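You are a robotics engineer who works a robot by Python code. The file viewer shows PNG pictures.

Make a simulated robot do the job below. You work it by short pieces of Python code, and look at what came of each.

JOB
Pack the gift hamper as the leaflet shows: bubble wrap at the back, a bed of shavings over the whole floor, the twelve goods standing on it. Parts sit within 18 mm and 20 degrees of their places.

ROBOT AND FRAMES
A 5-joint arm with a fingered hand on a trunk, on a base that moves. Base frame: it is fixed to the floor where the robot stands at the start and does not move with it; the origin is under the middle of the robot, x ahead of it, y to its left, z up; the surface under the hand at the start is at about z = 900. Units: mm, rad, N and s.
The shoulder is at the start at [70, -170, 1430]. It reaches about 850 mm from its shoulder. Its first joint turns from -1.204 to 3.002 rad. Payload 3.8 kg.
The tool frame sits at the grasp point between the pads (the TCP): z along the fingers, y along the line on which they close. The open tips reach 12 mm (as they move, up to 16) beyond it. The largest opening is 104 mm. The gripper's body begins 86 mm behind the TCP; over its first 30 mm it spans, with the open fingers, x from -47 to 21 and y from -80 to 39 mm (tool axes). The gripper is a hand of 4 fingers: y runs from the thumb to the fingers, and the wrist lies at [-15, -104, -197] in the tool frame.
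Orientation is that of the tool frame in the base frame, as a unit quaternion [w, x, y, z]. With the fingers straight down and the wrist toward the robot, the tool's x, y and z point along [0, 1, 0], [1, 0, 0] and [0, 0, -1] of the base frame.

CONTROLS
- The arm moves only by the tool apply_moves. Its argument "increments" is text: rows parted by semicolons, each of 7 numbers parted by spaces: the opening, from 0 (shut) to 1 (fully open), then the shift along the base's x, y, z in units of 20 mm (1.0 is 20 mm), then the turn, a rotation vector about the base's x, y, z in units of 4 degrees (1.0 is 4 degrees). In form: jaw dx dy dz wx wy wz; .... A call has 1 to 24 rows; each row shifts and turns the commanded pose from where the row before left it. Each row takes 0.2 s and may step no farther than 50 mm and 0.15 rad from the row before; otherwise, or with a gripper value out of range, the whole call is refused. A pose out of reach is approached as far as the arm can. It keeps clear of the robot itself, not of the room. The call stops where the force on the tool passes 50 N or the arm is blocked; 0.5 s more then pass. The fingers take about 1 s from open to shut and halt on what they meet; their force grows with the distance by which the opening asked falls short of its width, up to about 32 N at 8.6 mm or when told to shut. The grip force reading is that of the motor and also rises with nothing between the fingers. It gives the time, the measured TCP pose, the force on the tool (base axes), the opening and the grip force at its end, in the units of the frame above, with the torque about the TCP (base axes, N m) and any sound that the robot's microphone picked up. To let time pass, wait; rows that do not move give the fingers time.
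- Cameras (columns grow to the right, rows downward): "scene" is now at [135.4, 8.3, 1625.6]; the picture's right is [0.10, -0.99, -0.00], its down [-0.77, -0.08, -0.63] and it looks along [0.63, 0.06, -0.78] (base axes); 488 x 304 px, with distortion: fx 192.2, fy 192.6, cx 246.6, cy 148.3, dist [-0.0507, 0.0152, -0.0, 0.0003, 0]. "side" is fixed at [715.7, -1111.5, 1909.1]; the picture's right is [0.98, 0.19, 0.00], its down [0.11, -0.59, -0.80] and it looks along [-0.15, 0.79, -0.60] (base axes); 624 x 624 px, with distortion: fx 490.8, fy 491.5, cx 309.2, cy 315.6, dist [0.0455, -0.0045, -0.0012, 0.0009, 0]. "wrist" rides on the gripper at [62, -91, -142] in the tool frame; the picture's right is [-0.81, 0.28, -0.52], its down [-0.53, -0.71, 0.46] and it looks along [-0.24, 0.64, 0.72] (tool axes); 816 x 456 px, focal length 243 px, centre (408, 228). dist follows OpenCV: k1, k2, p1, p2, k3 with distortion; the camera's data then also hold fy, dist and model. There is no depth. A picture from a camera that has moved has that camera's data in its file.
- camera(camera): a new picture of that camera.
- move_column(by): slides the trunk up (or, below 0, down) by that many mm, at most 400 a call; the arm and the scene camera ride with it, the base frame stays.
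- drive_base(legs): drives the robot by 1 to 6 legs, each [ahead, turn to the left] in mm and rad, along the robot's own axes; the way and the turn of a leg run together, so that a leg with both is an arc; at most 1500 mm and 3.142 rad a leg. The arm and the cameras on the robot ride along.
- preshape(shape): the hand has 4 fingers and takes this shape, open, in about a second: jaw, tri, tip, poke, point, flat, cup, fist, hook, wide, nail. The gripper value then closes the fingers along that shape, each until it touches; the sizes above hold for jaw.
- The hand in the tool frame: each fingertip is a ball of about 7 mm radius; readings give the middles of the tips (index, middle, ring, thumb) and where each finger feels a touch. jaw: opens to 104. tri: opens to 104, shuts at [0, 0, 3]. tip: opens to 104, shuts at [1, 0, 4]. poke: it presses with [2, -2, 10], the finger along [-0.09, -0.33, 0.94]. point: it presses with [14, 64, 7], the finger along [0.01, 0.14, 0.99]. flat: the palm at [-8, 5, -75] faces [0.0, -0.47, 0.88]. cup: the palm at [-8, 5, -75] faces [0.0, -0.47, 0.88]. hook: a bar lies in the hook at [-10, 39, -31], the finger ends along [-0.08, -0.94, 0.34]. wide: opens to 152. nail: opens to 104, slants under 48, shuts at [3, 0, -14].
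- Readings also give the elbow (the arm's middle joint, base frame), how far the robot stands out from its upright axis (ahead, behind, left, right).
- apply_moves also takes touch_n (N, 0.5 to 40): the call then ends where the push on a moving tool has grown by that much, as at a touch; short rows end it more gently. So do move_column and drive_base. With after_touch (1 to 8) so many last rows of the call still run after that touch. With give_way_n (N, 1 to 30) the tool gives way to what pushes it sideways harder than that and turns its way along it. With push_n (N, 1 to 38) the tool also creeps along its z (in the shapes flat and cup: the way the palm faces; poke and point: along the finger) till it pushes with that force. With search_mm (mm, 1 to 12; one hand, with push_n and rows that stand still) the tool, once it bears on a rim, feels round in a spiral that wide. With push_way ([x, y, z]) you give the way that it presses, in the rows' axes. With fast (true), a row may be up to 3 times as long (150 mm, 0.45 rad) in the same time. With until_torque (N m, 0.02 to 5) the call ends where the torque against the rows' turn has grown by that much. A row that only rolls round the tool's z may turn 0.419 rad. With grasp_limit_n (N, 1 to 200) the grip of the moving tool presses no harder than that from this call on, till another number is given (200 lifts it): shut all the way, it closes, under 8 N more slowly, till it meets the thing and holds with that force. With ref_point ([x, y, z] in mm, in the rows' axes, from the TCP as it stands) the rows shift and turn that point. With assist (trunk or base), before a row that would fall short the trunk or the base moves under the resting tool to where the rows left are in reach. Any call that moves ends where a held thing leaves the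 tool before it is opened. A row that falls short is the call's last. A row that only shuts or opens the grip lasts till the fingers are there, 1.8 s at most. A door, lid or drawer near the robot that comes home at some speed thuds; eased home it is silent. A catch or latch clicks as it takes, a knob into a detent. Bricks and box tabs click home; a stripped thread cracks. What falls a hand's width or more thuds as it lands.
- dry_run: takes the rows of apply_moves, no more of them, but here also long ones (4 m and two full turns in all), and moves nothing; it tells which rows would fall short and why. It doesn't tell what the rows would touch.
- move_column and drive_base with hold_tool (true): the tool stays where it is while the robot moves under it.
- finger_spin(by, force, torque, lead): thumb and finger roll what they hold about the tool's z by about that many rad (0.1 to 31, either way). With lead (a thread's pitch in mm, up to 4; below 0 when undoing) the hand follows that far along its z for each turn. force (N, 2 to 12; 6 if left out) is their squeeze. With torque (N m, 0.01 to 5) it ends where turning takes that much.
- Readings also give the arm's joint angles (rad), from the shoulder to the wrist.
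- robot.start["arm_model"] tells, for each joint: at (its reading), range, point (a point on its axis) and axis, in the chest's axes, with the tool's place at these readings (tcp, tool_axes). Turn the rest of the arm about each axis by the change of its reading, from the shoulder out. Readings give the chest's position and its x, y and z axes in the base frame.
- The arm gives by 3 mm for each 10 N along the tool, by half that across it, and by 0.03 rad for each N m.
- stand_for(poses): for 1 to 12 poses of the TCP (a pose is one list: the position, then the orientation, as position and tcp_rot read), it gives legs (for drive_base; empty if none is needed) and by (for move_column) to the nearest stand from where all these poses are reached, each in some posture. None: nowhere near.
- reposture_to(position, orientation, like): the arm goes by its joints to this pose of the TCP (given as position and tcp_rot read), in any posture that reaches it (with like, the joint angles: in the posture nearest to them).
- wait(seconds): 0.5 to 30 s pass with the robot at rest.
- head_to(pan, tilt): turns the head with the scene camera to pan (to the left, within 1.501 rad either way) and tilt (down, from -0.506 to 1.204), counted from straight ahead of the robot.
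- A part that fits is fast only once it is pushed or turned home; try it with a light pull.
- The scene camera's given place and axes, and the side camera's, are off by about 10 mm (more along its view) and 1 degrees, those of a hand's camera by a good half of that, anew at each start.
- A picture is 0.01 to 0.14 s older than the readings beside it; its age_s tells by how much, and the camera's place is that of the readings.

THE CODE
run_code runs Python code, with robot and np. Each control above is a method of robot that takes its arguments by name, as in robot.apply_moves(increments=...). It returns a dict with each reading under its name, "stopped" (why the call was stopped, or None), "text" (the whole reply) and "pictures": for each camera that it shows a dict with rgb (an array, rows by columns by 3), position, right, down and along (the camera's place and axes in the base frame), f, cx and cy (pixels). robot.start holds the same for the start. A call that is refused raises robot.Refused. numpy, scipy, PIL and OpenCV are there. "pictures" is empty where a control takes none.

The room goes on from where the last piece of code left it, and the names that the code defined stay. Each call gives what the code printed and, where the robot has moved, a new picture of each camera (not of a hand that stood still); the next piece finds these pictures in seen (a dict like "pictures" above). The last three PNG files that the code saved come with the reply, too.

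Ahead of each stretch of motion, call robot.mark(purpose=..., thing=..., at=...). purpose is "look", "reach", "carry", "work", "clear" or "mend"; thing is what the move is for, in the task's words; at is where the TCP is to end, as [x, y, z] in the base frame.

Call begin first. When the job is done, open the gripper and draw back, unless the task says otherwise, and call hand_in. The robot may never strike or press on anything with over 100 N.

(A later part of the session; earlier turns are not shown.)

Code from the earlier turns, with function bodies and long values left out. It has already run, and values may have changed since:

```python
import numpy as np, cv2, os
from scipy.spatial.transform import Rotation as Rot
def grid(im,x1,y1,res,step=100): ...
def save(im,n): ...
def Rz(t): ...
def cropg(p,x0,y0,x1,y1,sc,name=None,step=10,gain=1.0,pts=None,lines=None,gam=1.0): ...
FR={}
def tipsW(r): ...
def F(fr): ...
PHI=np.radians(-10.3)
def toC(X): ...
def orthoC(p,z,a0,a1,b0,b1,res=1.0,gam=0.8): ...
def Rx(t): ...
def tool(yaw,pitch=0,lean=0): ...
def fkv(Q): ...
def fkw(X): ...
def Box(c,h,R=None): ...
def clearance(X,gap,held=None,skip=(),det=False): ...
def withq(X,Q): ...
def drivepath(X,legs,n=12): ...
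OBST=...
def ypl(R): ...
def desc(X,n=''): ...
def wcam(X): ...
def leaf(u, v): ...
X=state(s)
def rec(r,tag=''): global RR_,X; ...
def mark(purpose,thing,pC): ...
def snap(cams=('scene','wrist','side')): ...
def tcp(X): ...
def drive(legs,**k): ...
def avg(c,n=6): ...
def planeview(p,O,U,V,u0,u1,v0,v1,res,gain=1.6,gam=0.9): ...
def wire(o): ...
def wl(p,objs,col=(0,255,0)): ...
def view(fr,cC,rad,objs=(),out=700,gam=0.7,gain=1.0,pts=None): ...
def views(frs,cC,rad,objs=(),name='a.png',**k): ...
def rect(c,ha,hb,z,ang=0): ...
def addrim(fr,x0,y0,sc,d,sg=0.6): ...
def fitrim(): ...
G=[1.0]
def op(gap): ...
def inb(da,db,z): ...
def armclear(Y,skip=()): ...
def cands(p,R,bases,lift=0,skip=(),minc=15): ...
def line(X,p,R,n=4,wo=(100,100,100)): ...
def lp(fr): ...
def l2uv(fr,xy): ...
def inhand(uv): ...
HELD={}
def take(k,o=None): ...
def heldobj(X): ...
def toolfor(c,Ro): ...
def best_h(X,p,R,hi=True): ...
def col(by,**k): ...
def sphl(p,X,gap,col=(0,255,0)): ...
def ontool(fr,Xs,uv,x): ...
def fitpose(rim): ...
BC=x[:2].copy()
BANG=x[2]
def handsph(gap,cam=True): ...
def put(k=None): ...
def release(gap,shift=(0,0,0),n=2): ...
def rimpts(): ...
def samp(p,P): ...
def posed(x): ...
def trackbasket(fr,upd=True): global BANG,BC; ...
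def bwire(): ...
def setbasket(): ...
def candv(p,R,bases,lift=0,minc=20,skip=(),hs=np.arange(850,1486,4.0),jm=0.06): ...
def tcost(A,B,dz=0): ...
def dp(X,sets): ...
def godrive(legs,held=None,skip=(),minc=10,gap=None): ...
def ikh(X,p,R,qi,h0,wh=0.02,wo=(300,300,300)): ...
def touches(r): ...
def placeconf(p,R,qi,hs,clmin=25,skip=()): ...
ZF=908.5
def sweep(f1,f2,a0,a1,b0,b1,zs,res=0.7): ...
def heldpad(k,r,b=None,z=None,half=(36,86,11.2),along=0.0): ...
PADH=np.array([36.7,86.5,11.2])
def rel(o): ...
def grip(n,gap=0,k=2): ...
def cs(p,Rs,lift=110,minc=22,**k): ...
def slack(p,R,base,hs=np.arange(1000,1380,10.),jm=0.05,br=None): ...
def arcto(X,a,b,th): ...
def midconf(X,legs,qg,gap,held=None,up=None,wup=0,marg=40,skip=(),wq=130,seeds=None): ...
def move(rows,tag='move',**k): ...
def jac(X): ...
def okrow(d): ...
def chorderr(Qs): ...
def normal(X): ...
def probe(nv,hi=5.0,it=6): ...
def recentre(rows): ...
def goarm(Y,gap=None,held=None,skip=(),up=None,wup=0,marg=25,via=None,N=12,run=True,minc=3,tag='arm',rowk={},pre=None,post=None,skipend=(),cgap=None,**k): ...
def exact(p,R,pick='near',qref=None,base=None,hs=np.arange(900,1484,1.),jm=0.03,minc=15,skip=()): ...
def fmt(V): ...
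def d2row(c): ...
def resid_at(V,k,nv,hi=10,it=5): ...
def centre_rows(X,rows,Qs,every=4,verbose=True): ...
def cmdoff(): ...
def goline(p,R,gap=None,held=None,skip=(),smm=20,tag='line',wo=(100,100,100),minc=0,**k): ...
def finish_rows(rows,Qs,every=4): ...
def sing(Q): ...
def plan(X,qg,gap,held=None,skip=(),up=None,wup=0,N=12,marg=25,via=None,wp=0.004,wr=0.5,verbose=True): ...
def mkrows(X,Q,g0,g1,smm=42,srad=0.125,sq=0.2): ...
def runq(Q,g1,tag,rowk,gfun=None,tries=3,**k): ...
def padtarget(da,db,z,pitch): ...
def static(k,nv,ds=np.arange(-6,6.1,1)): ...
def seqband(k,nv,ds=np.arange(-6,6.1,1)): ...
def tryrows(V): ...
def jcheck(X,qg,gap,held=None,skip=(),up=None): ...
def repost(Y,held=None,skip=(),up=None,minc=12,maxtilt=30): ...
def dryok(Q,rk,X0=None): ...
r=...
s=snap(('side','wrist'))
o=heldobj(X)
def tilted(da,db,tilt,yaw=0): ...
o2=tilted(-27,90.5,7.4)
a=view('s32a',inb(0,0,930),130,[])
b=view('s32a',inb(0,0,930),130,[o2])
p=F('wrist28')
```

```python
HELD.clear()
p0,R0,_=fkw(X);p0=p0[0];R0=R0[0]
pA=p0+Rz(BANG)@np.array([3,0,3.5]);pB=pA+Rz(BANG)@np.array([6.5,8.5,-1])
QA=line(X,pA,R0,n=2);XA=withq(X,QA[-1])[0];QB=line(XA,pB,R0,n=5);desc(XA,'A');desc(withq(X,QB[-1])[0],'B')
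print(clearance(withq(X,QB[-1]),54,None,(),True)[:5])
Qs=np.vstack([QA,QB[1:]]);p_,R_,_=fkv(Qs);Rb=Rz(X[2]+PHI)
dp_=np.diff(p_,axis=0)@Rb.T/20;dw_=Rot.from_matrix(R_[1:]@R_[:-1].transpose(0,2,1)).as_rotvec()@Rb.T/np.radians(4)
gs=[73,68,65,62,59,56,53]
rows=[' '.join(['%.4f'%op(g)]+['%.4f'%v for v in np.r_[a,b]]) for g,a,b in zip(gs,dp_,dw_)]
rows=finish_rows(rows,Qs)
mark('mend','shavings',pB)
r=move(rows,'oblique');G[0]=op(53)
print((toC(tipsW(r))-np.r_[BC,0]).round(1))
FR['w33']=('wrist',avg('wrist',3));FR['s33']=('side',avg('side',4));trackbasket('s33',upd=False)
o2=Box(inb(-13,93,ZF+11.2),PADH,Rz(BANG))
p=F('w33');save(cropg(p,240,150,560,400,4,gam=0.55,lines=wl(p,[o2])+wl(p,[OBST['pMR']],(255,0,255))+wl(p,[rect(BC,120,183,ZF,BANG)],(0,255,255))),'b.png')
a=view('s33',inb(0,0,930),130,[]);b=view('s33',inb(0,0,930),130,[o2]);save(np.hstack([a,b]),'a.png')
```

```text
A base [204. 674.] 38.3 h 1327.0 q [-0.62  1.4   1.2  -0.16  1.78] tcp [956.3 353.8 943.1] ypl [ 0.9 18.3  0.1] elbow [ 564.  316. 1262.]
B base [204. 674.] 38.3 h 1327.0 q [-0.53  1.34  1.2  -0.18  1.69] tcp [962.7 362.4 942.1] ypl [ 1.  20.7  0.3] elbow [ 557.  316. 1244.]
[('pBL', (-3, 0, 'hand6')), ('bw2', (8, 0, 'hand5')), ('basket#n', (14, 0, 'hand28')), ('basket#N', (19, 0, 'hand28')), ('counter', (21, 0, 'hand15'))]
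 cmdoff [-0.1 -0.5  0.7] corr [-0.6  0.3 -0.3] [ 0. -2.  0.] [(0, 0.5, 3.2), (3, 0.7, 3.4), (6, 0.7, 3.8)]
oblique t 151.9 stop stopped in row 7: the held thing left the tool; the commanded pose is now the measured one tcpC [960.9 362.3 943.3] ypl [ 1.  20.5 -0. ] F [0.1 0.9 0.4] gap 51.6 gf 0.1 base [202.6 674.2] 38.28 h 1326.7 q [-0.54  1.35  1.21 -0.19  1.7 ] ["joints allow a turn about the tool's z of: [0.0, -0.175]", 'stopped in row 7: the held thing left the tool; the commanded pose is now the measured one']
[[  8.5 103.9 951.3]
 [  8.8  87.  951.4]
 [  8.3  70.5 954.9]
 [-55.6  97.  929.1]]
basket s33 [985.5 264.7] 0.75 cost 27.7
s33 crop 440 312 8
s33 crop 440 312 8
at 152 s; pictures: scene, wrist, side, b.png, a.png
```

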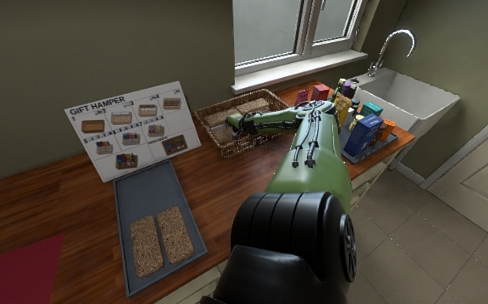

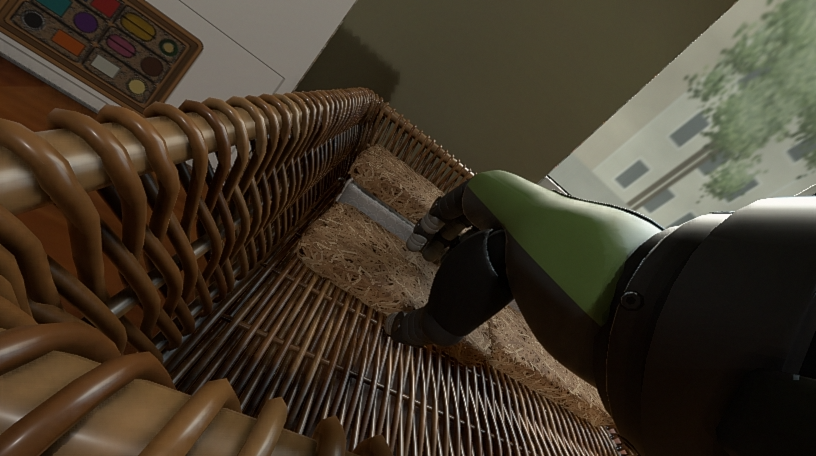

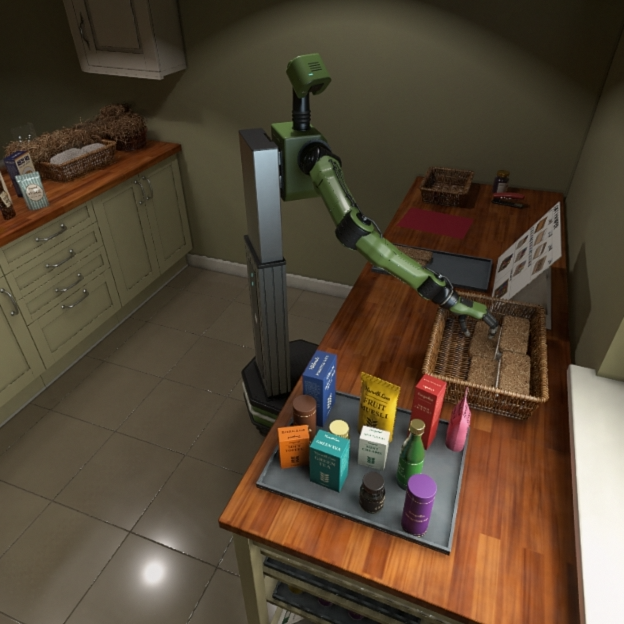

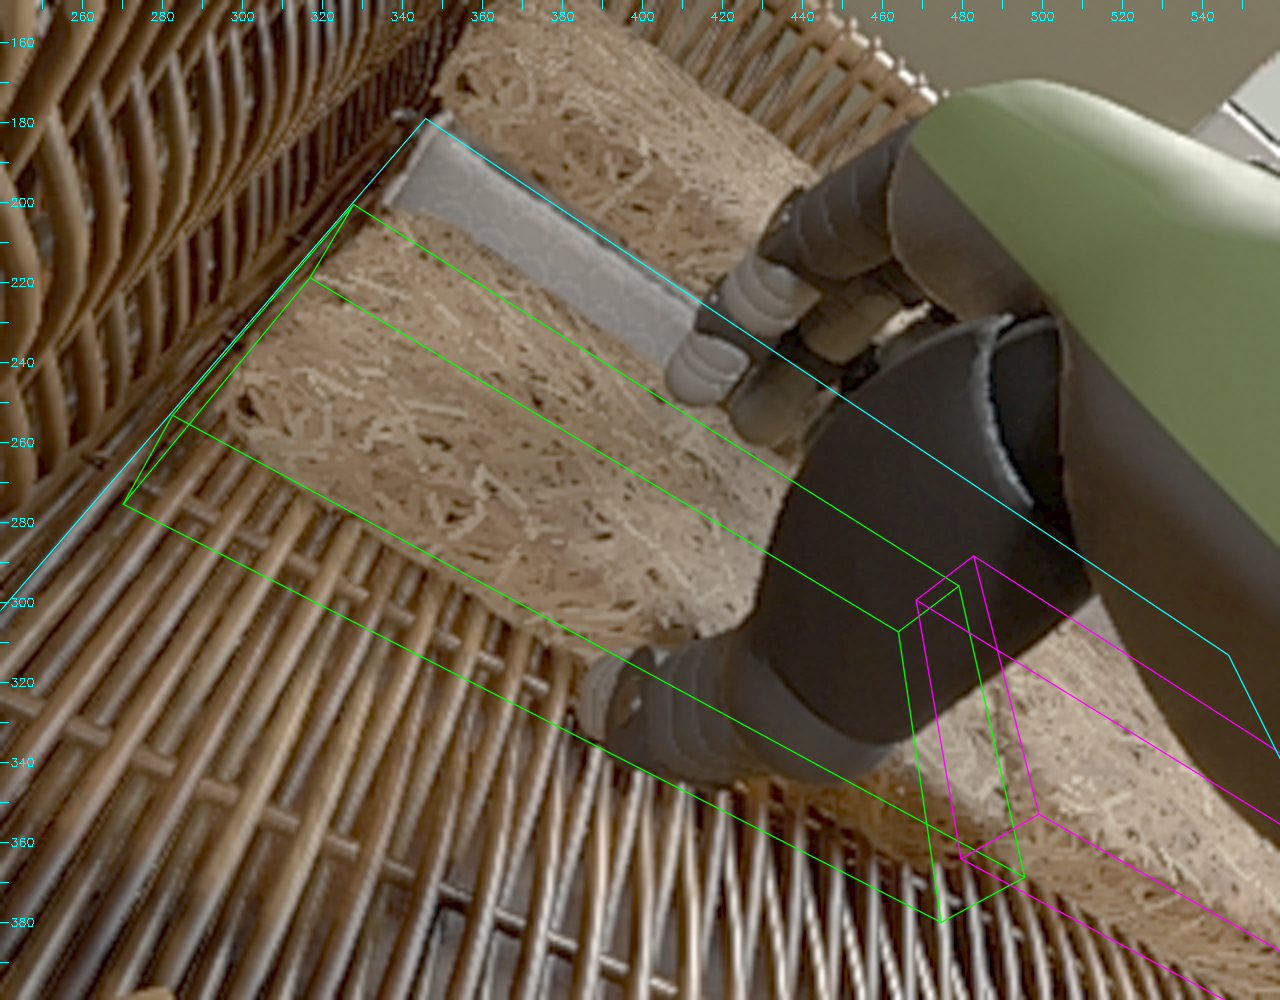

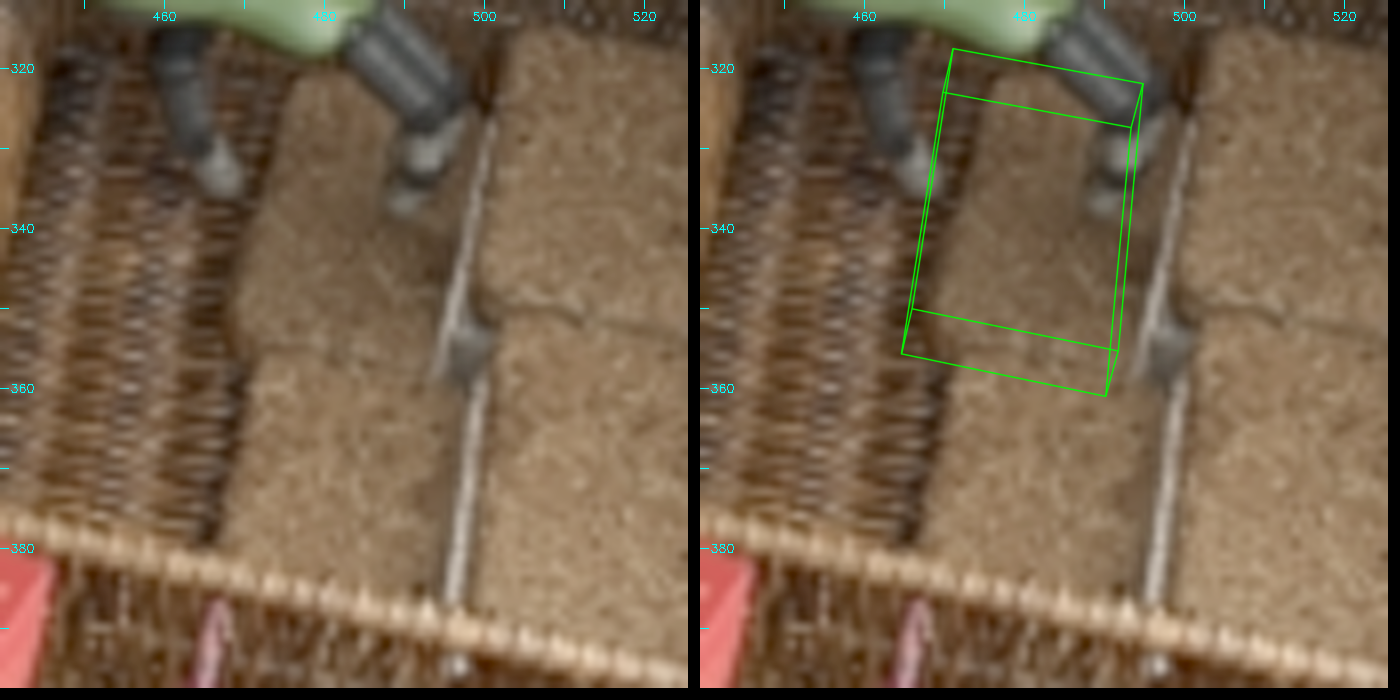

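```python
o2=Box(inb(0,88,ZF+11.2),PADH,Rz(BANG-np.radians(3.5)));o3=Box(inb(75,90,956.2),PADH,Rz(BANG-np.radians(3.5)));o4=Box(inb(73,88,926.7),(36,86,18.2),Rz(BANG-np.radians(3.5)))
OBST['pMR']=Box(inb(3.7,-87.5,ZF+11.2),PADH,Rz(BANG))
p=F('w33');save(cropg(p,270,120,620,440,4,gam=0.55,lines=wl(p,[o2,o3])+wl(p,[OBST['pMR']],(255,0,255))+wl(p,[o4],(0,255,255))),'b.png')
a=view('s33',inb(30,0,930),170,[]);b=view('s33',inb(30,0,930),170,[o2,o3,OBST['pMR'],OBST['pBR']]);save(np.hstack([a,b]),'a.png')
```

```text
s33 crop 436 300 6
s33 crop 436 300 6
at 152 s; pictures: b.png, a.png
```

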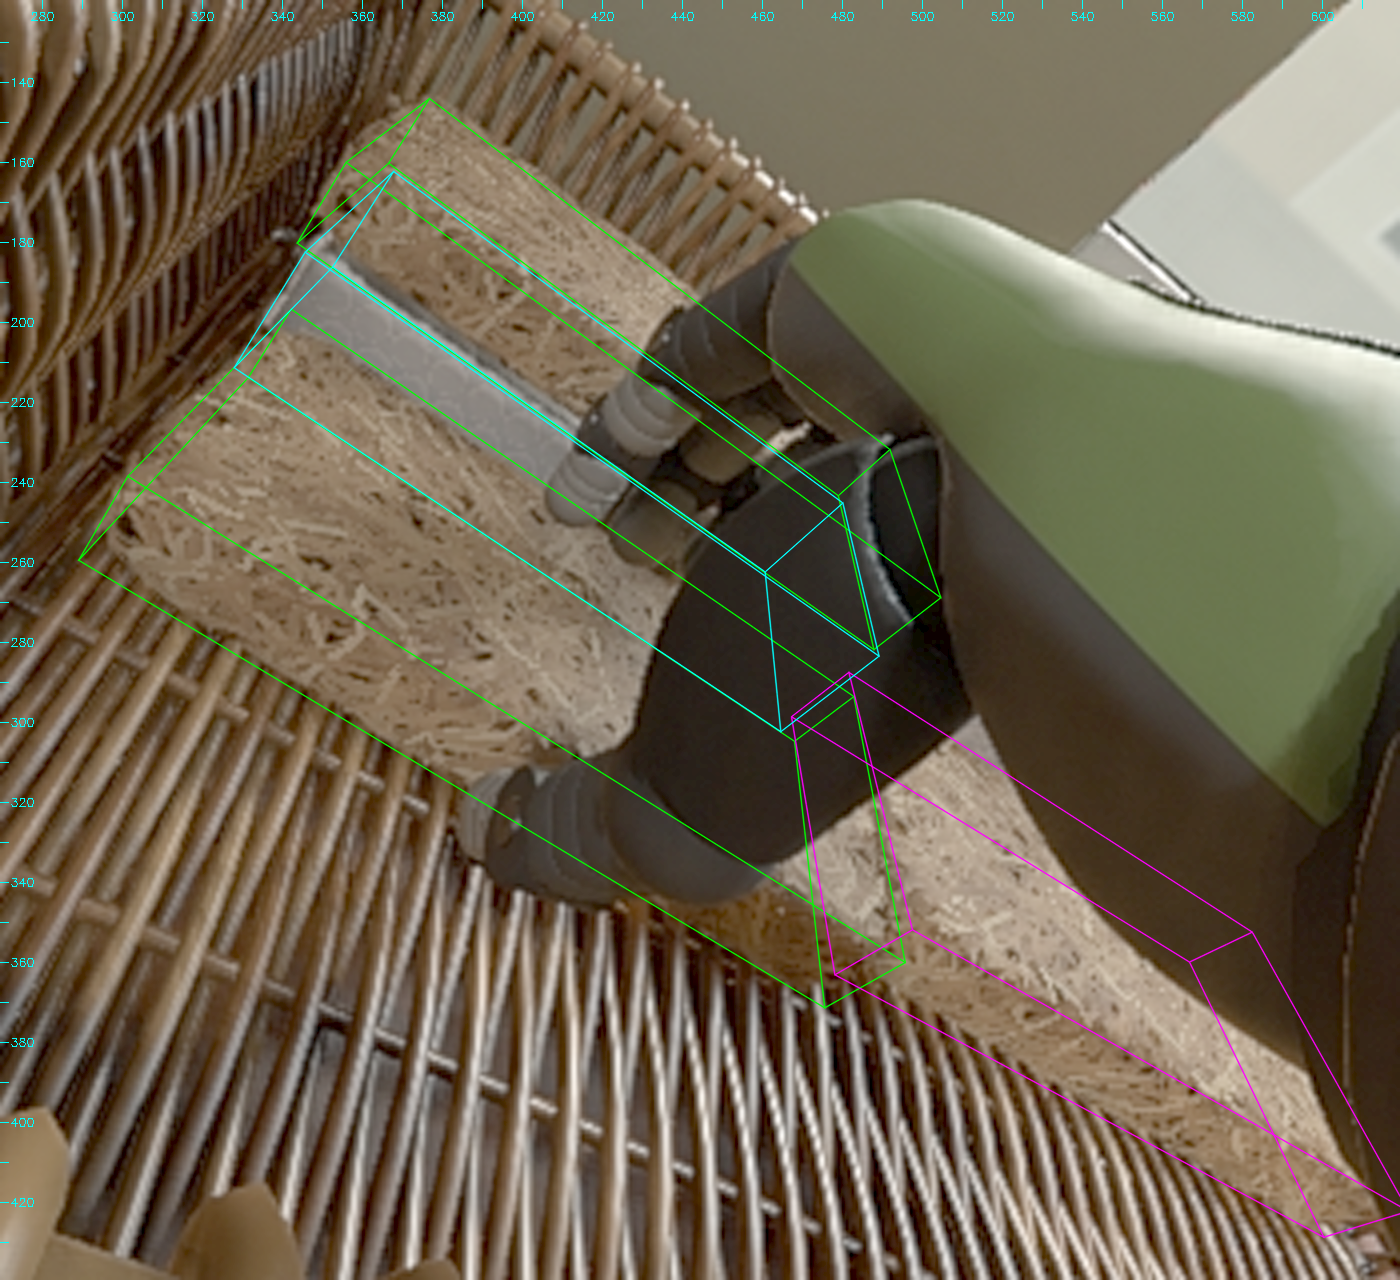

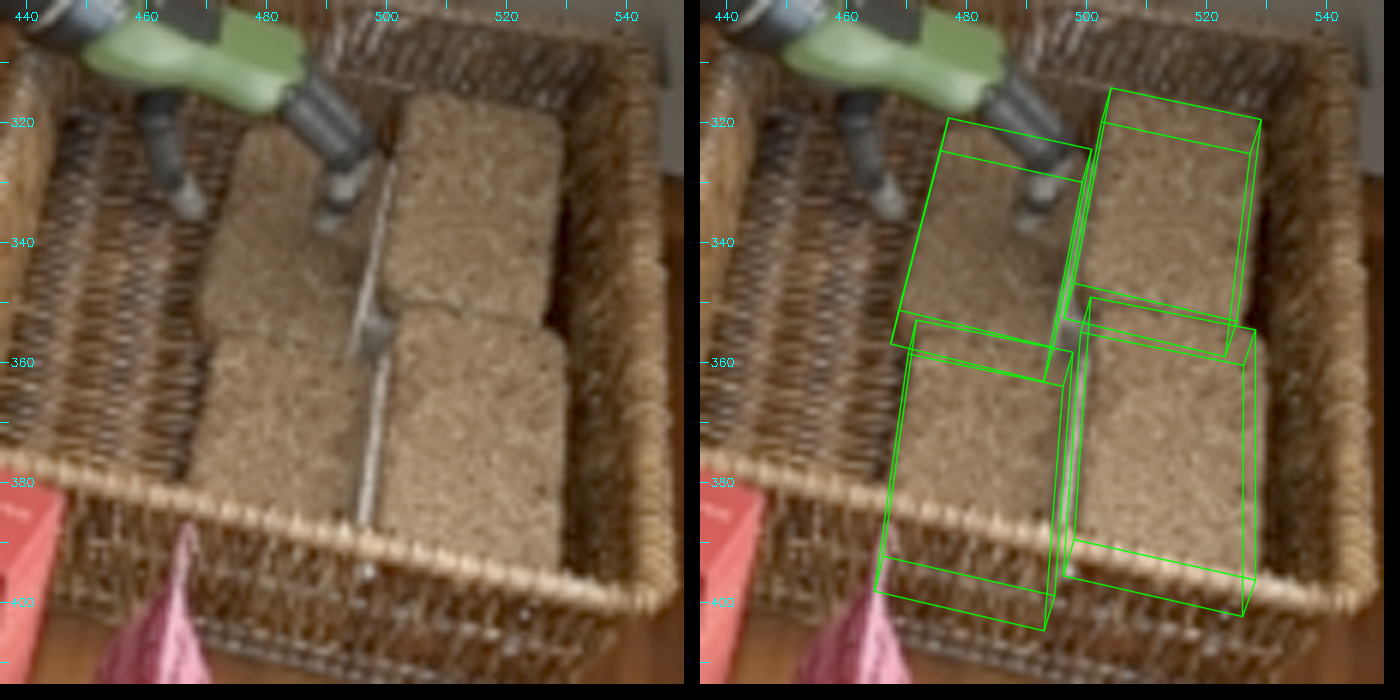

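```python
OBST['pML']=Box(inb(1.5,87.3,ZF+11.2),PADH,Rz(BANG-np.radians(3)));OBST['pBL']=Box(inb(77.5,90,956.2),PADH,Rz(BANG-np.radians(2.7)));OBST['bw2']=Box(inb(74.5,88,926.7),(36,86,18.2),Rz(BANG-np.radians(3)))
OBST['pBR']=Box(inb(81,-88,956.2),PADH,Rz(BANG));OBST['bw1']=Box(inb(77,-86.3,926.7),(36,86,18.2),Rz(BANG))
p0,R0,_=fkw(X);p0=p0[0];R0=R0[0]
pA=inb(-22,52,940);pB=inb(-13.5,48,937)
QA=line(X,pA,R0,n=4);XA=withq(X,QA[-1])[0];QB=line(XA,pB,R0,n=3);XB=withq(X,QB[-1])[0];desc(XA,'A');desc(XB,'B')
for Y,g in ((XA,52),(XB,43)):
    print(clearance(Y[None],g,None,(),True)[:5]);p,R,_=fkw(Y);print((p[0]+R[0]@[0,-(g/2+8.3),2.3]-np.r_[BC,0]).round(1))
```

```text
A base [203. 674.] 38.3 h 1327.0 q [-0.5   1.31  1.04 -0.03  1.65] tcp [962.9 316.3 940. ] ypl [ 0.8 21.  -0.1] elbow [ 553.  317. 1236.]
B base [203. 674.] 38.3 h 1327.0 q [-0.4   1.25  0.98 -0.01  1.54] tcp [971.5 312.4 937. ] ypl [ 0.5 23.7 -0.4] elbow [ 550.  323. 1216.]
[('pML', (7, 0, 'hand15')), ('pBL', (8, 0, 'hand6')), ('basket#n', (11, 0, 'hand28')), ('bw2', (13, 0, 'hand6')), ('basket#N', (16, 0, 'hand28'))]
[-53.8  51.3 925.5]
[('pML', (-7, 0, 'hand15')), ('basket#n', (2, 0, 'hand29')), ('pBL', (5, 0, 'hand6')), ('basket#N', (8, 0, 'hand28')), ('bw2', (8, 0, 'hand6'))]
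[-40.5  47.6 922.9]
at 152 s; pictures: none, as the robot has not moved
```

```python
pB=inb(-16.5,48,937);QB=line(XA,pB,R0,n=3)
Qs=np.vstack([QA,QB[1:]]);p_,R_,_=fkv(Qs);Rb=Rz(X[2]+PHI)
dp_=np.diff(p_,axis=0)@Rb.T/20;dw_=Rot.from_matrix(R_[1:]@R_[:-1].transpose(0,2,1)).as_rotvec()@Rb.T/np.radians(4)
gs=[53,53,53,53,47,42,37]
rows=[' '.join(['%.4f'%op(g)]+['%.4f'%v for v in np.r_[a,b]]) for g,a,b in zip(gs,dp_,dw_)]
rows=finish_rows(rows,Qs)
mark('work','shavings',pB)
r=move(rows,'push');G[0]=op(37)
print((toC(tipsW(r))-np.r_[BC,0]).round(1))
FR['w34']=('wrist',avg('wrist',3));FR['s34']=('side',avg('side',4));trackbasket('s34',upd=False)
o2=Box(inb(4,87.3,ZF+11.2),PADH,Rz(BANG-np.radians(1)));o3=Box(inb(80,90,956.2),PADH,Rz(BANG-np.radians(1)))
p=F('w34');save(cropg(p,200,100,620,440,3,gam=0.55,lines=wl(p,[o2,o3])+wl(p,[OBST['pMR']],(255,0,255))),'b.png')
a=view('s34',inb(30,0,930),170,[]);b=view('s34',inb(30,0,930),170,[o2,o3,OBST['pMR'],OBST['pBR']]);save(np.hstack([a,b]),'a.png')
```

```text
cmdoff [ 0.9 -0.5 -0.4] corr [-0.1  0.5 -0.1] [-0.  1. -0.] [(0, 0.6, 2.5), (3, 0.0, 2.5), (6, -1.9, 4.4)]
push t 153.9 stop None tcpC [970.1 311.4 935.6] ypl [ 0.6 22.7 -0.3] F [ 0.4 -1.  -0.8] gap 38.5 gf 0.1 base [204.5 671.9] 38.28 h 1325.0 q [-0.44  1.26  1.   -0.02  1.58] ["joints allow a turn about the tool's z of: [0.175, 0.0]"]
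[[  9.7  52.2 942. ]
 [  9.1  36.3 942.8]
 [  9.7  19.4 946.2]
 [-38.4  46.4 923.7]]
basket s34 [985.5 264.6] 0.75 cost 28.0
s34 crop 436 300 6
s34 crop 436 300 6
at 154 s; pictures: scene, wrist, side, b.png, a.png
```

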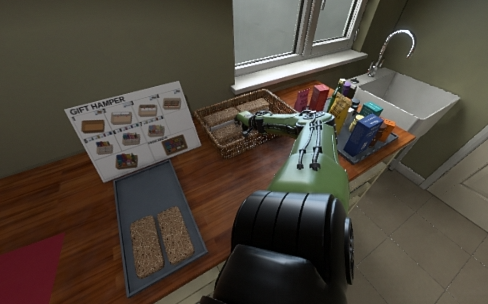

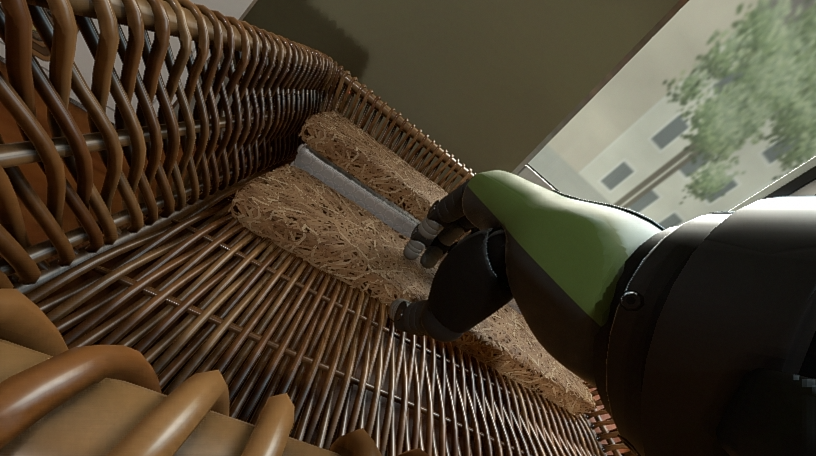

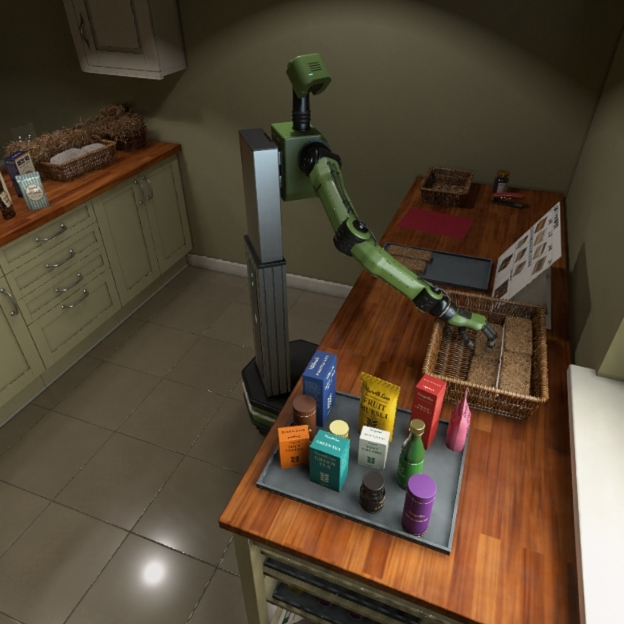

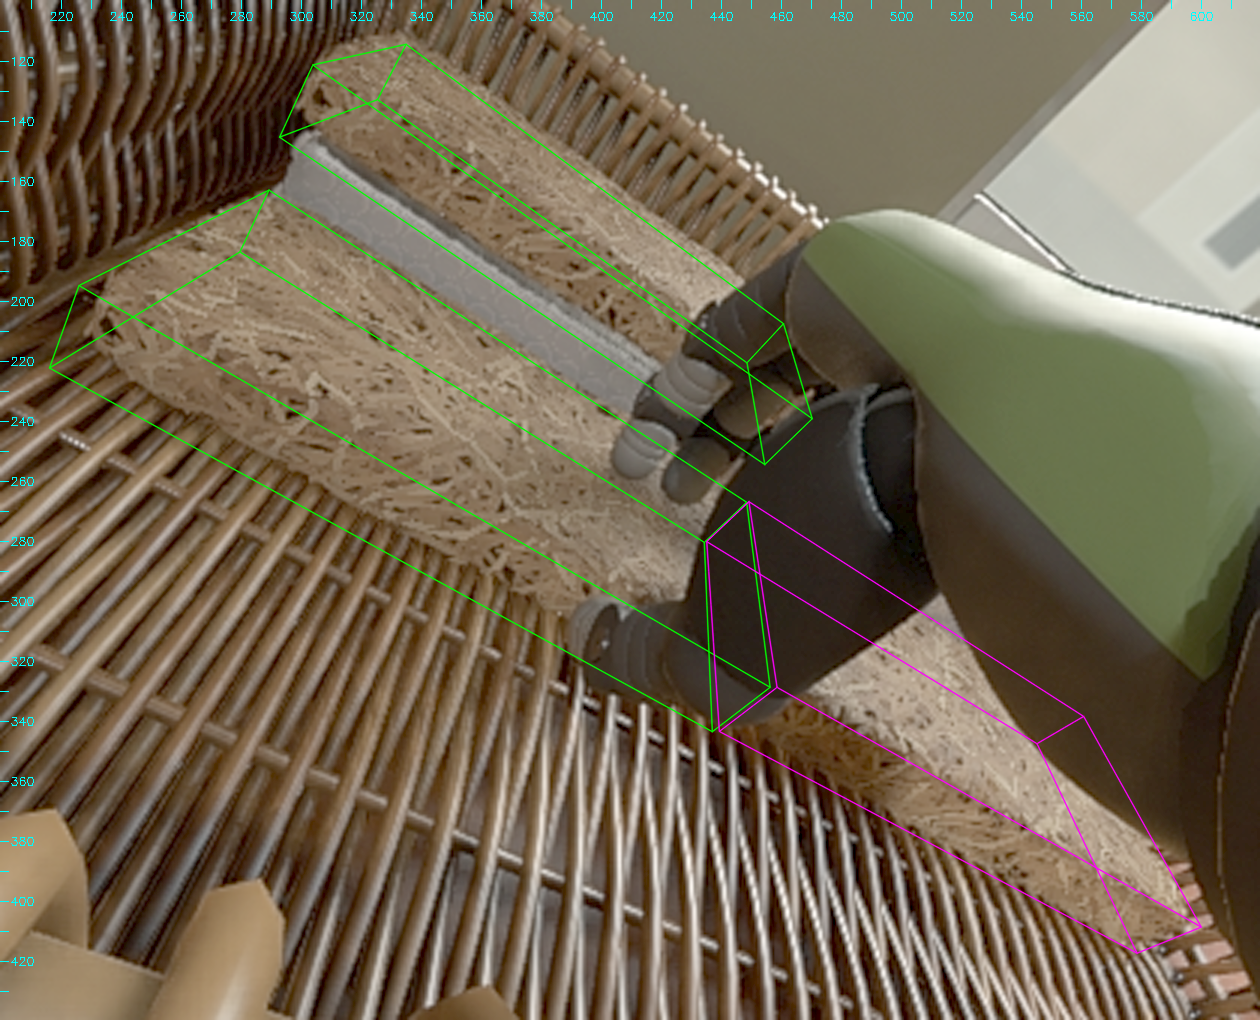

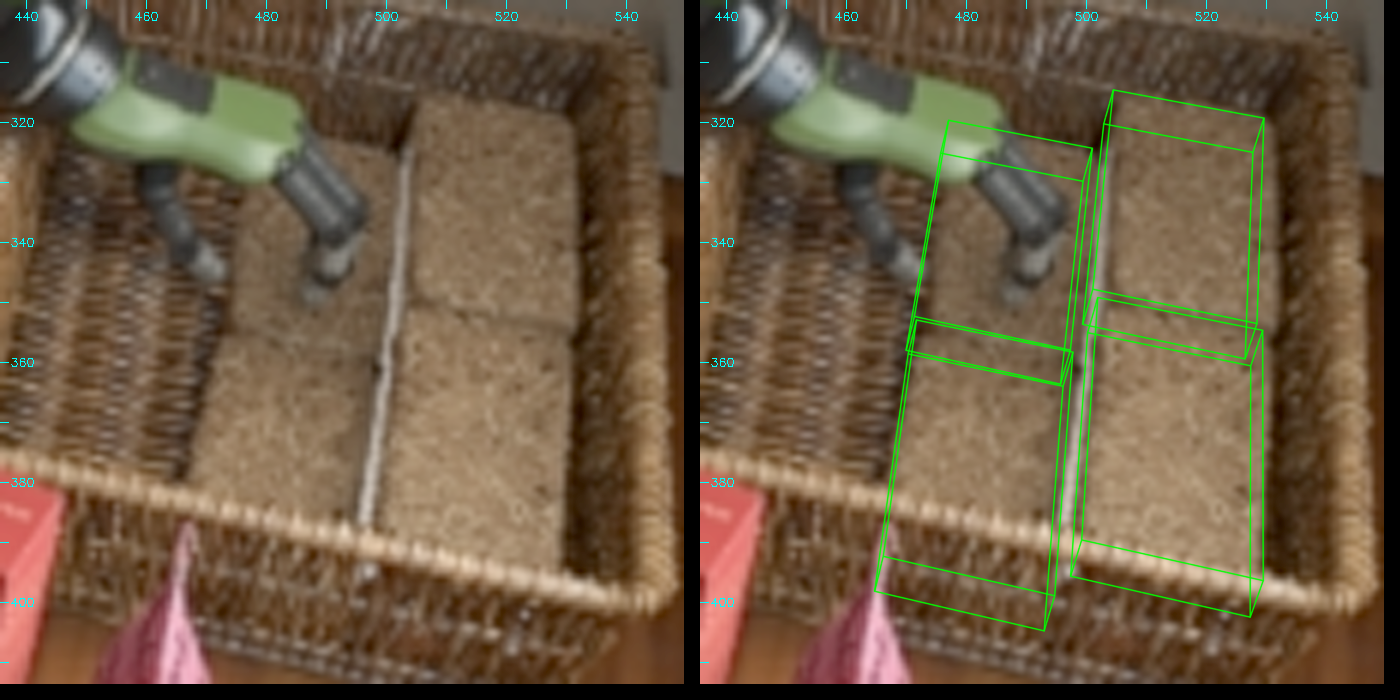

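```python
OBST['pML']=Box(inb(8.5,87.3,ZF+11.2),PADH,Rz(BANG));OBST['pBL']=Box(inb(86,90,956.2),PADH,Rz(BANG));OBST['bw2']=Box(inb(82,88,926.7),(36,86,18.2),Rz(BANG))
OBST['pMR']=Box(inb(6,-87.5,ZF+11.2),PADH,Rz(BANG-np.radians(1.5)));OBST['pBR']=Box(inb(84,-88,956.2),PADH,Rz(BANG-np.radians(1.5)));OBST['bw1']=Box(inb(79,-86.3,926.7),(36,86,18.2),Rz(BANG))
p=F('wrist31');
for yaw,pit,lean in ((88.3,0,0),(88.3,5,0),(88.3,10,0),(88.3,15,0),(88.3,0,5),(88.3,0,-5),(85,0,0)):
    S=candv(np.array([654,824,921.]),tool(yaw,pit,lean),[X[:3]],lift=100,minc=10,hs=np.arange(900,1484,1.),jm=0.03)
    print(yaw,pit,lean,[ (round(float(s[3])),s[4:].round(2).tolist(),round(float(sing(s[4:])),2)) for s in S])
p=F('wrist24');save(grid(orthoC(p,928.5,540,760,680,890,0.3),760,890,0.3,20),'a.png')
p=F('wrist29');save(grid(orthoC(p,928.5,540,760,680,890,0.3),760,890,0.3,20),'b.png')
```

```text
88.3 0 0 []
88.3 5 0 []
88.3 10 0 []
88.3 15 0 []
88.3 0 5 []
88.3 0 -5 []
85 0 0 []
at 154 s; pictures: a.png, b.png
```

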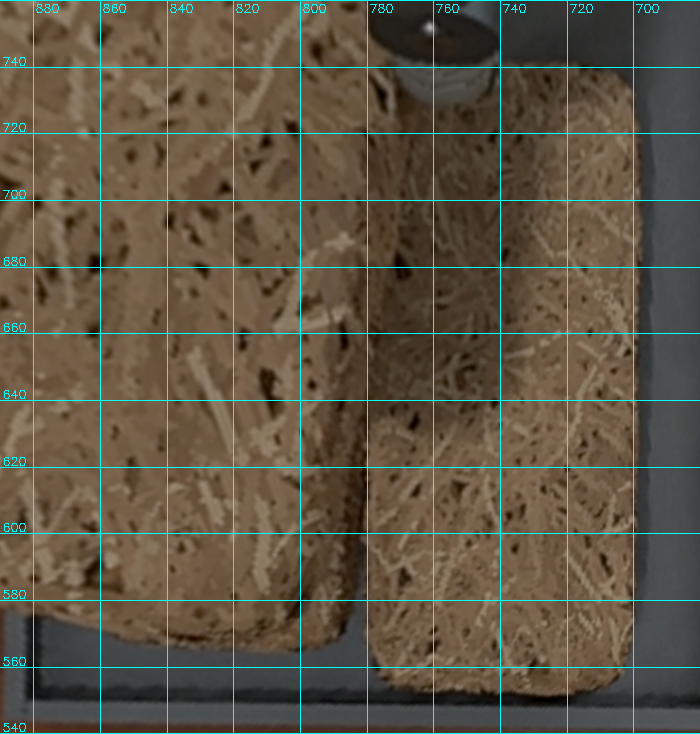

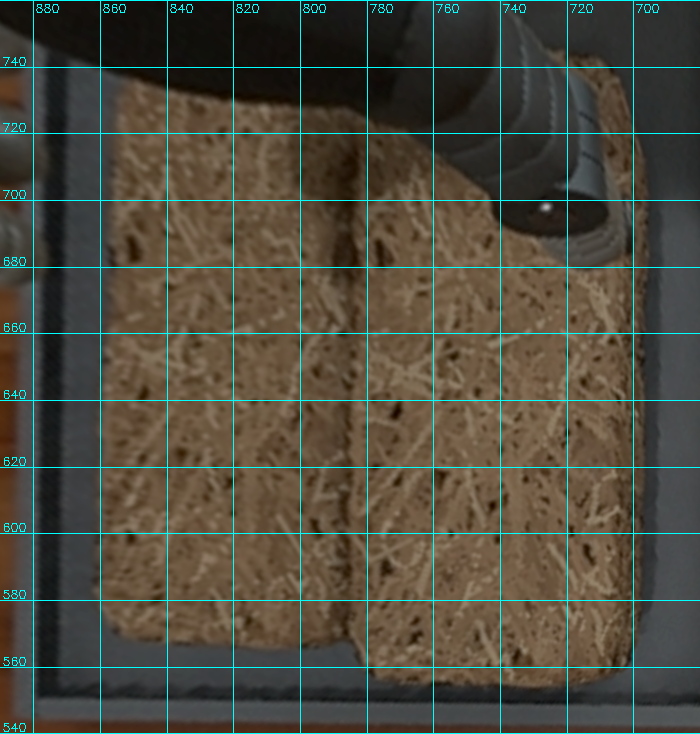

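```python
OBST['sA2']['c'][:2]=[644,737.5];OBST['sB2']['c'][:2]=[654,824]
pk=np.array([654,826,921.]);Rk=tool(88.3)
Y0=X.copy();Y0[3]+=105
for th in (46,48,50):
    DP=drivepath(Y0,[[0,np.radians(th)-X[2]]]);print(th,clearance(DP,40,None,(),True)[:3])
    Yk=exact(pk,Rk,base=DP[-1][:3]);desc(Yk,'pick');jcheck(DP[-1],Yk[4:],84)
```

```text
46 [('basket#l', (52, 12, 'hand15')), ('basket#L', (54, 12, 'hand15')), ('pBL', (68, 12, 'hand15'))]
pick base [205. 672.] 46.0 h 1174.0 q [-0.63  2.33  2.28 -0.11  1.8 ] tcp [654.  825.8 921. ] ypl [88.3 -0.   0. ] elbow [ 664.  550. 1346.]
 joint line: len 694.0 dev 174.0 sink 0.0 tilt None [('leaflet', (24, 6, 'hand6')), ('basket#l', (41, 2, 'hand15')), ('basket#L', (44, 2, 'hand15')), ('basket#f', (75, 0, 'hand5'))]
48 [('basket#l', (28, 12, 'hand15')), ('basket#L', (31, 12, 'hand15')), ('leaflet', (46, 12, 'hand1'))]
pick base [205. 672.] 48.0 h 1205.0 q [-0.71  2.24  2.27 -0.18  1.72] tcp [654.  825.8 921. ] ypl [88.3 -0.   0. ] elbow [ 681.  552. 1347.]
 joint line: len 654.0 dev 158.0 sink 0.0 tilt None [('leaflet', (12, 4, 'hand6')), ('basket#l', (23, 1, 'hand15')), ('basket#L', (27, 1, 'hand15')), ('basket#f', (68, 0, 'hand5'))]
50 [('basket#l', (15, 12, 'hand15')), ('leaflet', (17, 12, 'hand1')), ('basket#L', (20, 12, 'hand15'))]
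pick base [205. 672.] 50.0 h 1230.0 q [-0.76  2.16  2.25 -0.22  1.65] tcp [654.  825.8 921. ] ypl [88.3 -0.   0. ] elbow [ 693.  552. 1346.]
 joint line: len 618.0 dev 143.0 sink 0.0 tilt None [('leaflet', (0, 3, 'hand6')), ('basket#l', (7, 0, 'hand15')), ('basket#L', (12, 0, 'hand15')), ('basket#f', (62, 0, 'hand5'))]
at 154 s; pictures: none, as the robot has not moved
```

```python
mark('clear','shavings',tcp(X)+[0,0,120])
r=col(120)
s=snap(('wrist','side'));print(s)
p=F(s[0]);save(grid(orthoC(p,931,BC[0]-130,BC[0]+130,BC[1]-200,BC[1]+200,0.4),BC[0]+130,BC[1]+200,0.4,50),'a.png')
save(cropg(p,100,80,620,456,3,gam=0.6,lines=wl(p,[OBST[k] for k in ('pML','pMR','pBL','pBR')])),'b.png')
mark('reach','shavings',pk)
r=godrive([[0,np.radians(47)-X[2]]])
Yk=exact(pk,Rk);desc(Yk,'pick');Yh=Yk.copy();Yh[3]=X[3]
Q=goarm(Yh,gap=82,marg=40,run=False);print(Q.round(2))
rows,Qs=mkrows(X,Q,G[0],op(82));print(len(rows))
try: finish_rows(rows,Qs);print('ok')
except Exception as e: print(e)
```

```text
col t 155.8 stop None tcpC [ 968.8  312.3 1055.2] ypl [ 0.6 22.5 -0.1] F [0.3 0.3 1.1] gap 39.3 gf 0.0 base [203.9 674.2] 38.28 h 1443.6 q [-0.45  1.27  1.   -0.02  1.59] []
frames ['wrist33', 'side33']
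['wrist33', 'side33']
 drive [[0.0, 0.15]] a max 204.0 [('basket#l', (48, 12, 'hand15')), ('basket#L', (51, 12, 'hand15')), ('leaflet', (64, 12, 'hand1'))]
drive t 157.2 stop None tcpC [1015.   431.9 1054.8] ypl [ 9.1 22.6 -0.3] F [ 0.1  0.4 -0.3] gap 39.3 gf 0.1 base [204.7 675.9] 46.85 h 1443.2 q [-0.45  1.27  1.   -0.02  1.59] []
pick base [205. 676.] 46.8 h 1195.0 q [-0.68  2.27  2.27 -0.15  1.74] tcp [654.  825.8 921. ] ypl [88.3 -0.   0. ] elbow [ 675.  551. 1347.]
 path len 572.0 straight 546.0 z 1055.0 1169.0 tilt None [('leaflet', (38, 10, 'hand6')), ('basket#l', (39, 10, 'hand15')), ('basket#L', (44, 9, 'hand15')), ('basket#f', (82, 0, 'hand5')), ('pBL', (82, 0, 'hand15'))]
[[-0.45  1.27  1.   -0.02  1.59]
 [-0.58  1.37  1.07  0.06  1.61]
 [-0.68  1.47  1.14  0.12  1.63]
 [-0.75  1.56  1.23  0.15  1.64]
 [-0.8   1.64  1.33  0.15  1.66]
 [-0.82  1.71  1.43  0.14  1.67]
 [-0.84  1.78  1.54  0.12  1.67]
 [-0.84  1.86  1.65  0.08  1.68]
 [-0.83  1.93  1.77  0.04  1.69]
 [-0.81  2.01  1.89 -0.    1.7 ]
 [-0.78  2.09  2.02 -0.05  1.71]
 [-0.74  2.18  2.14 -0.1   1.72]
 [-0.68  2.27  2.27 -0.15  1.74]]
18
 cmdoff [ 0.2 -2.1  0.9] corr [ 0.4  0.4 -0.8] [ 2. -3.  1.] [(0, 0.0, 2.7), (3, 0.0, 2.5), (7, 0.4, 2.5), (11, -0.4, 2.5), (15, -0.6, 2.5), (17, -0.4, 2.5)]
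ok
at 157 s; pictures: scene, wrist, side, a.png, b.png
```

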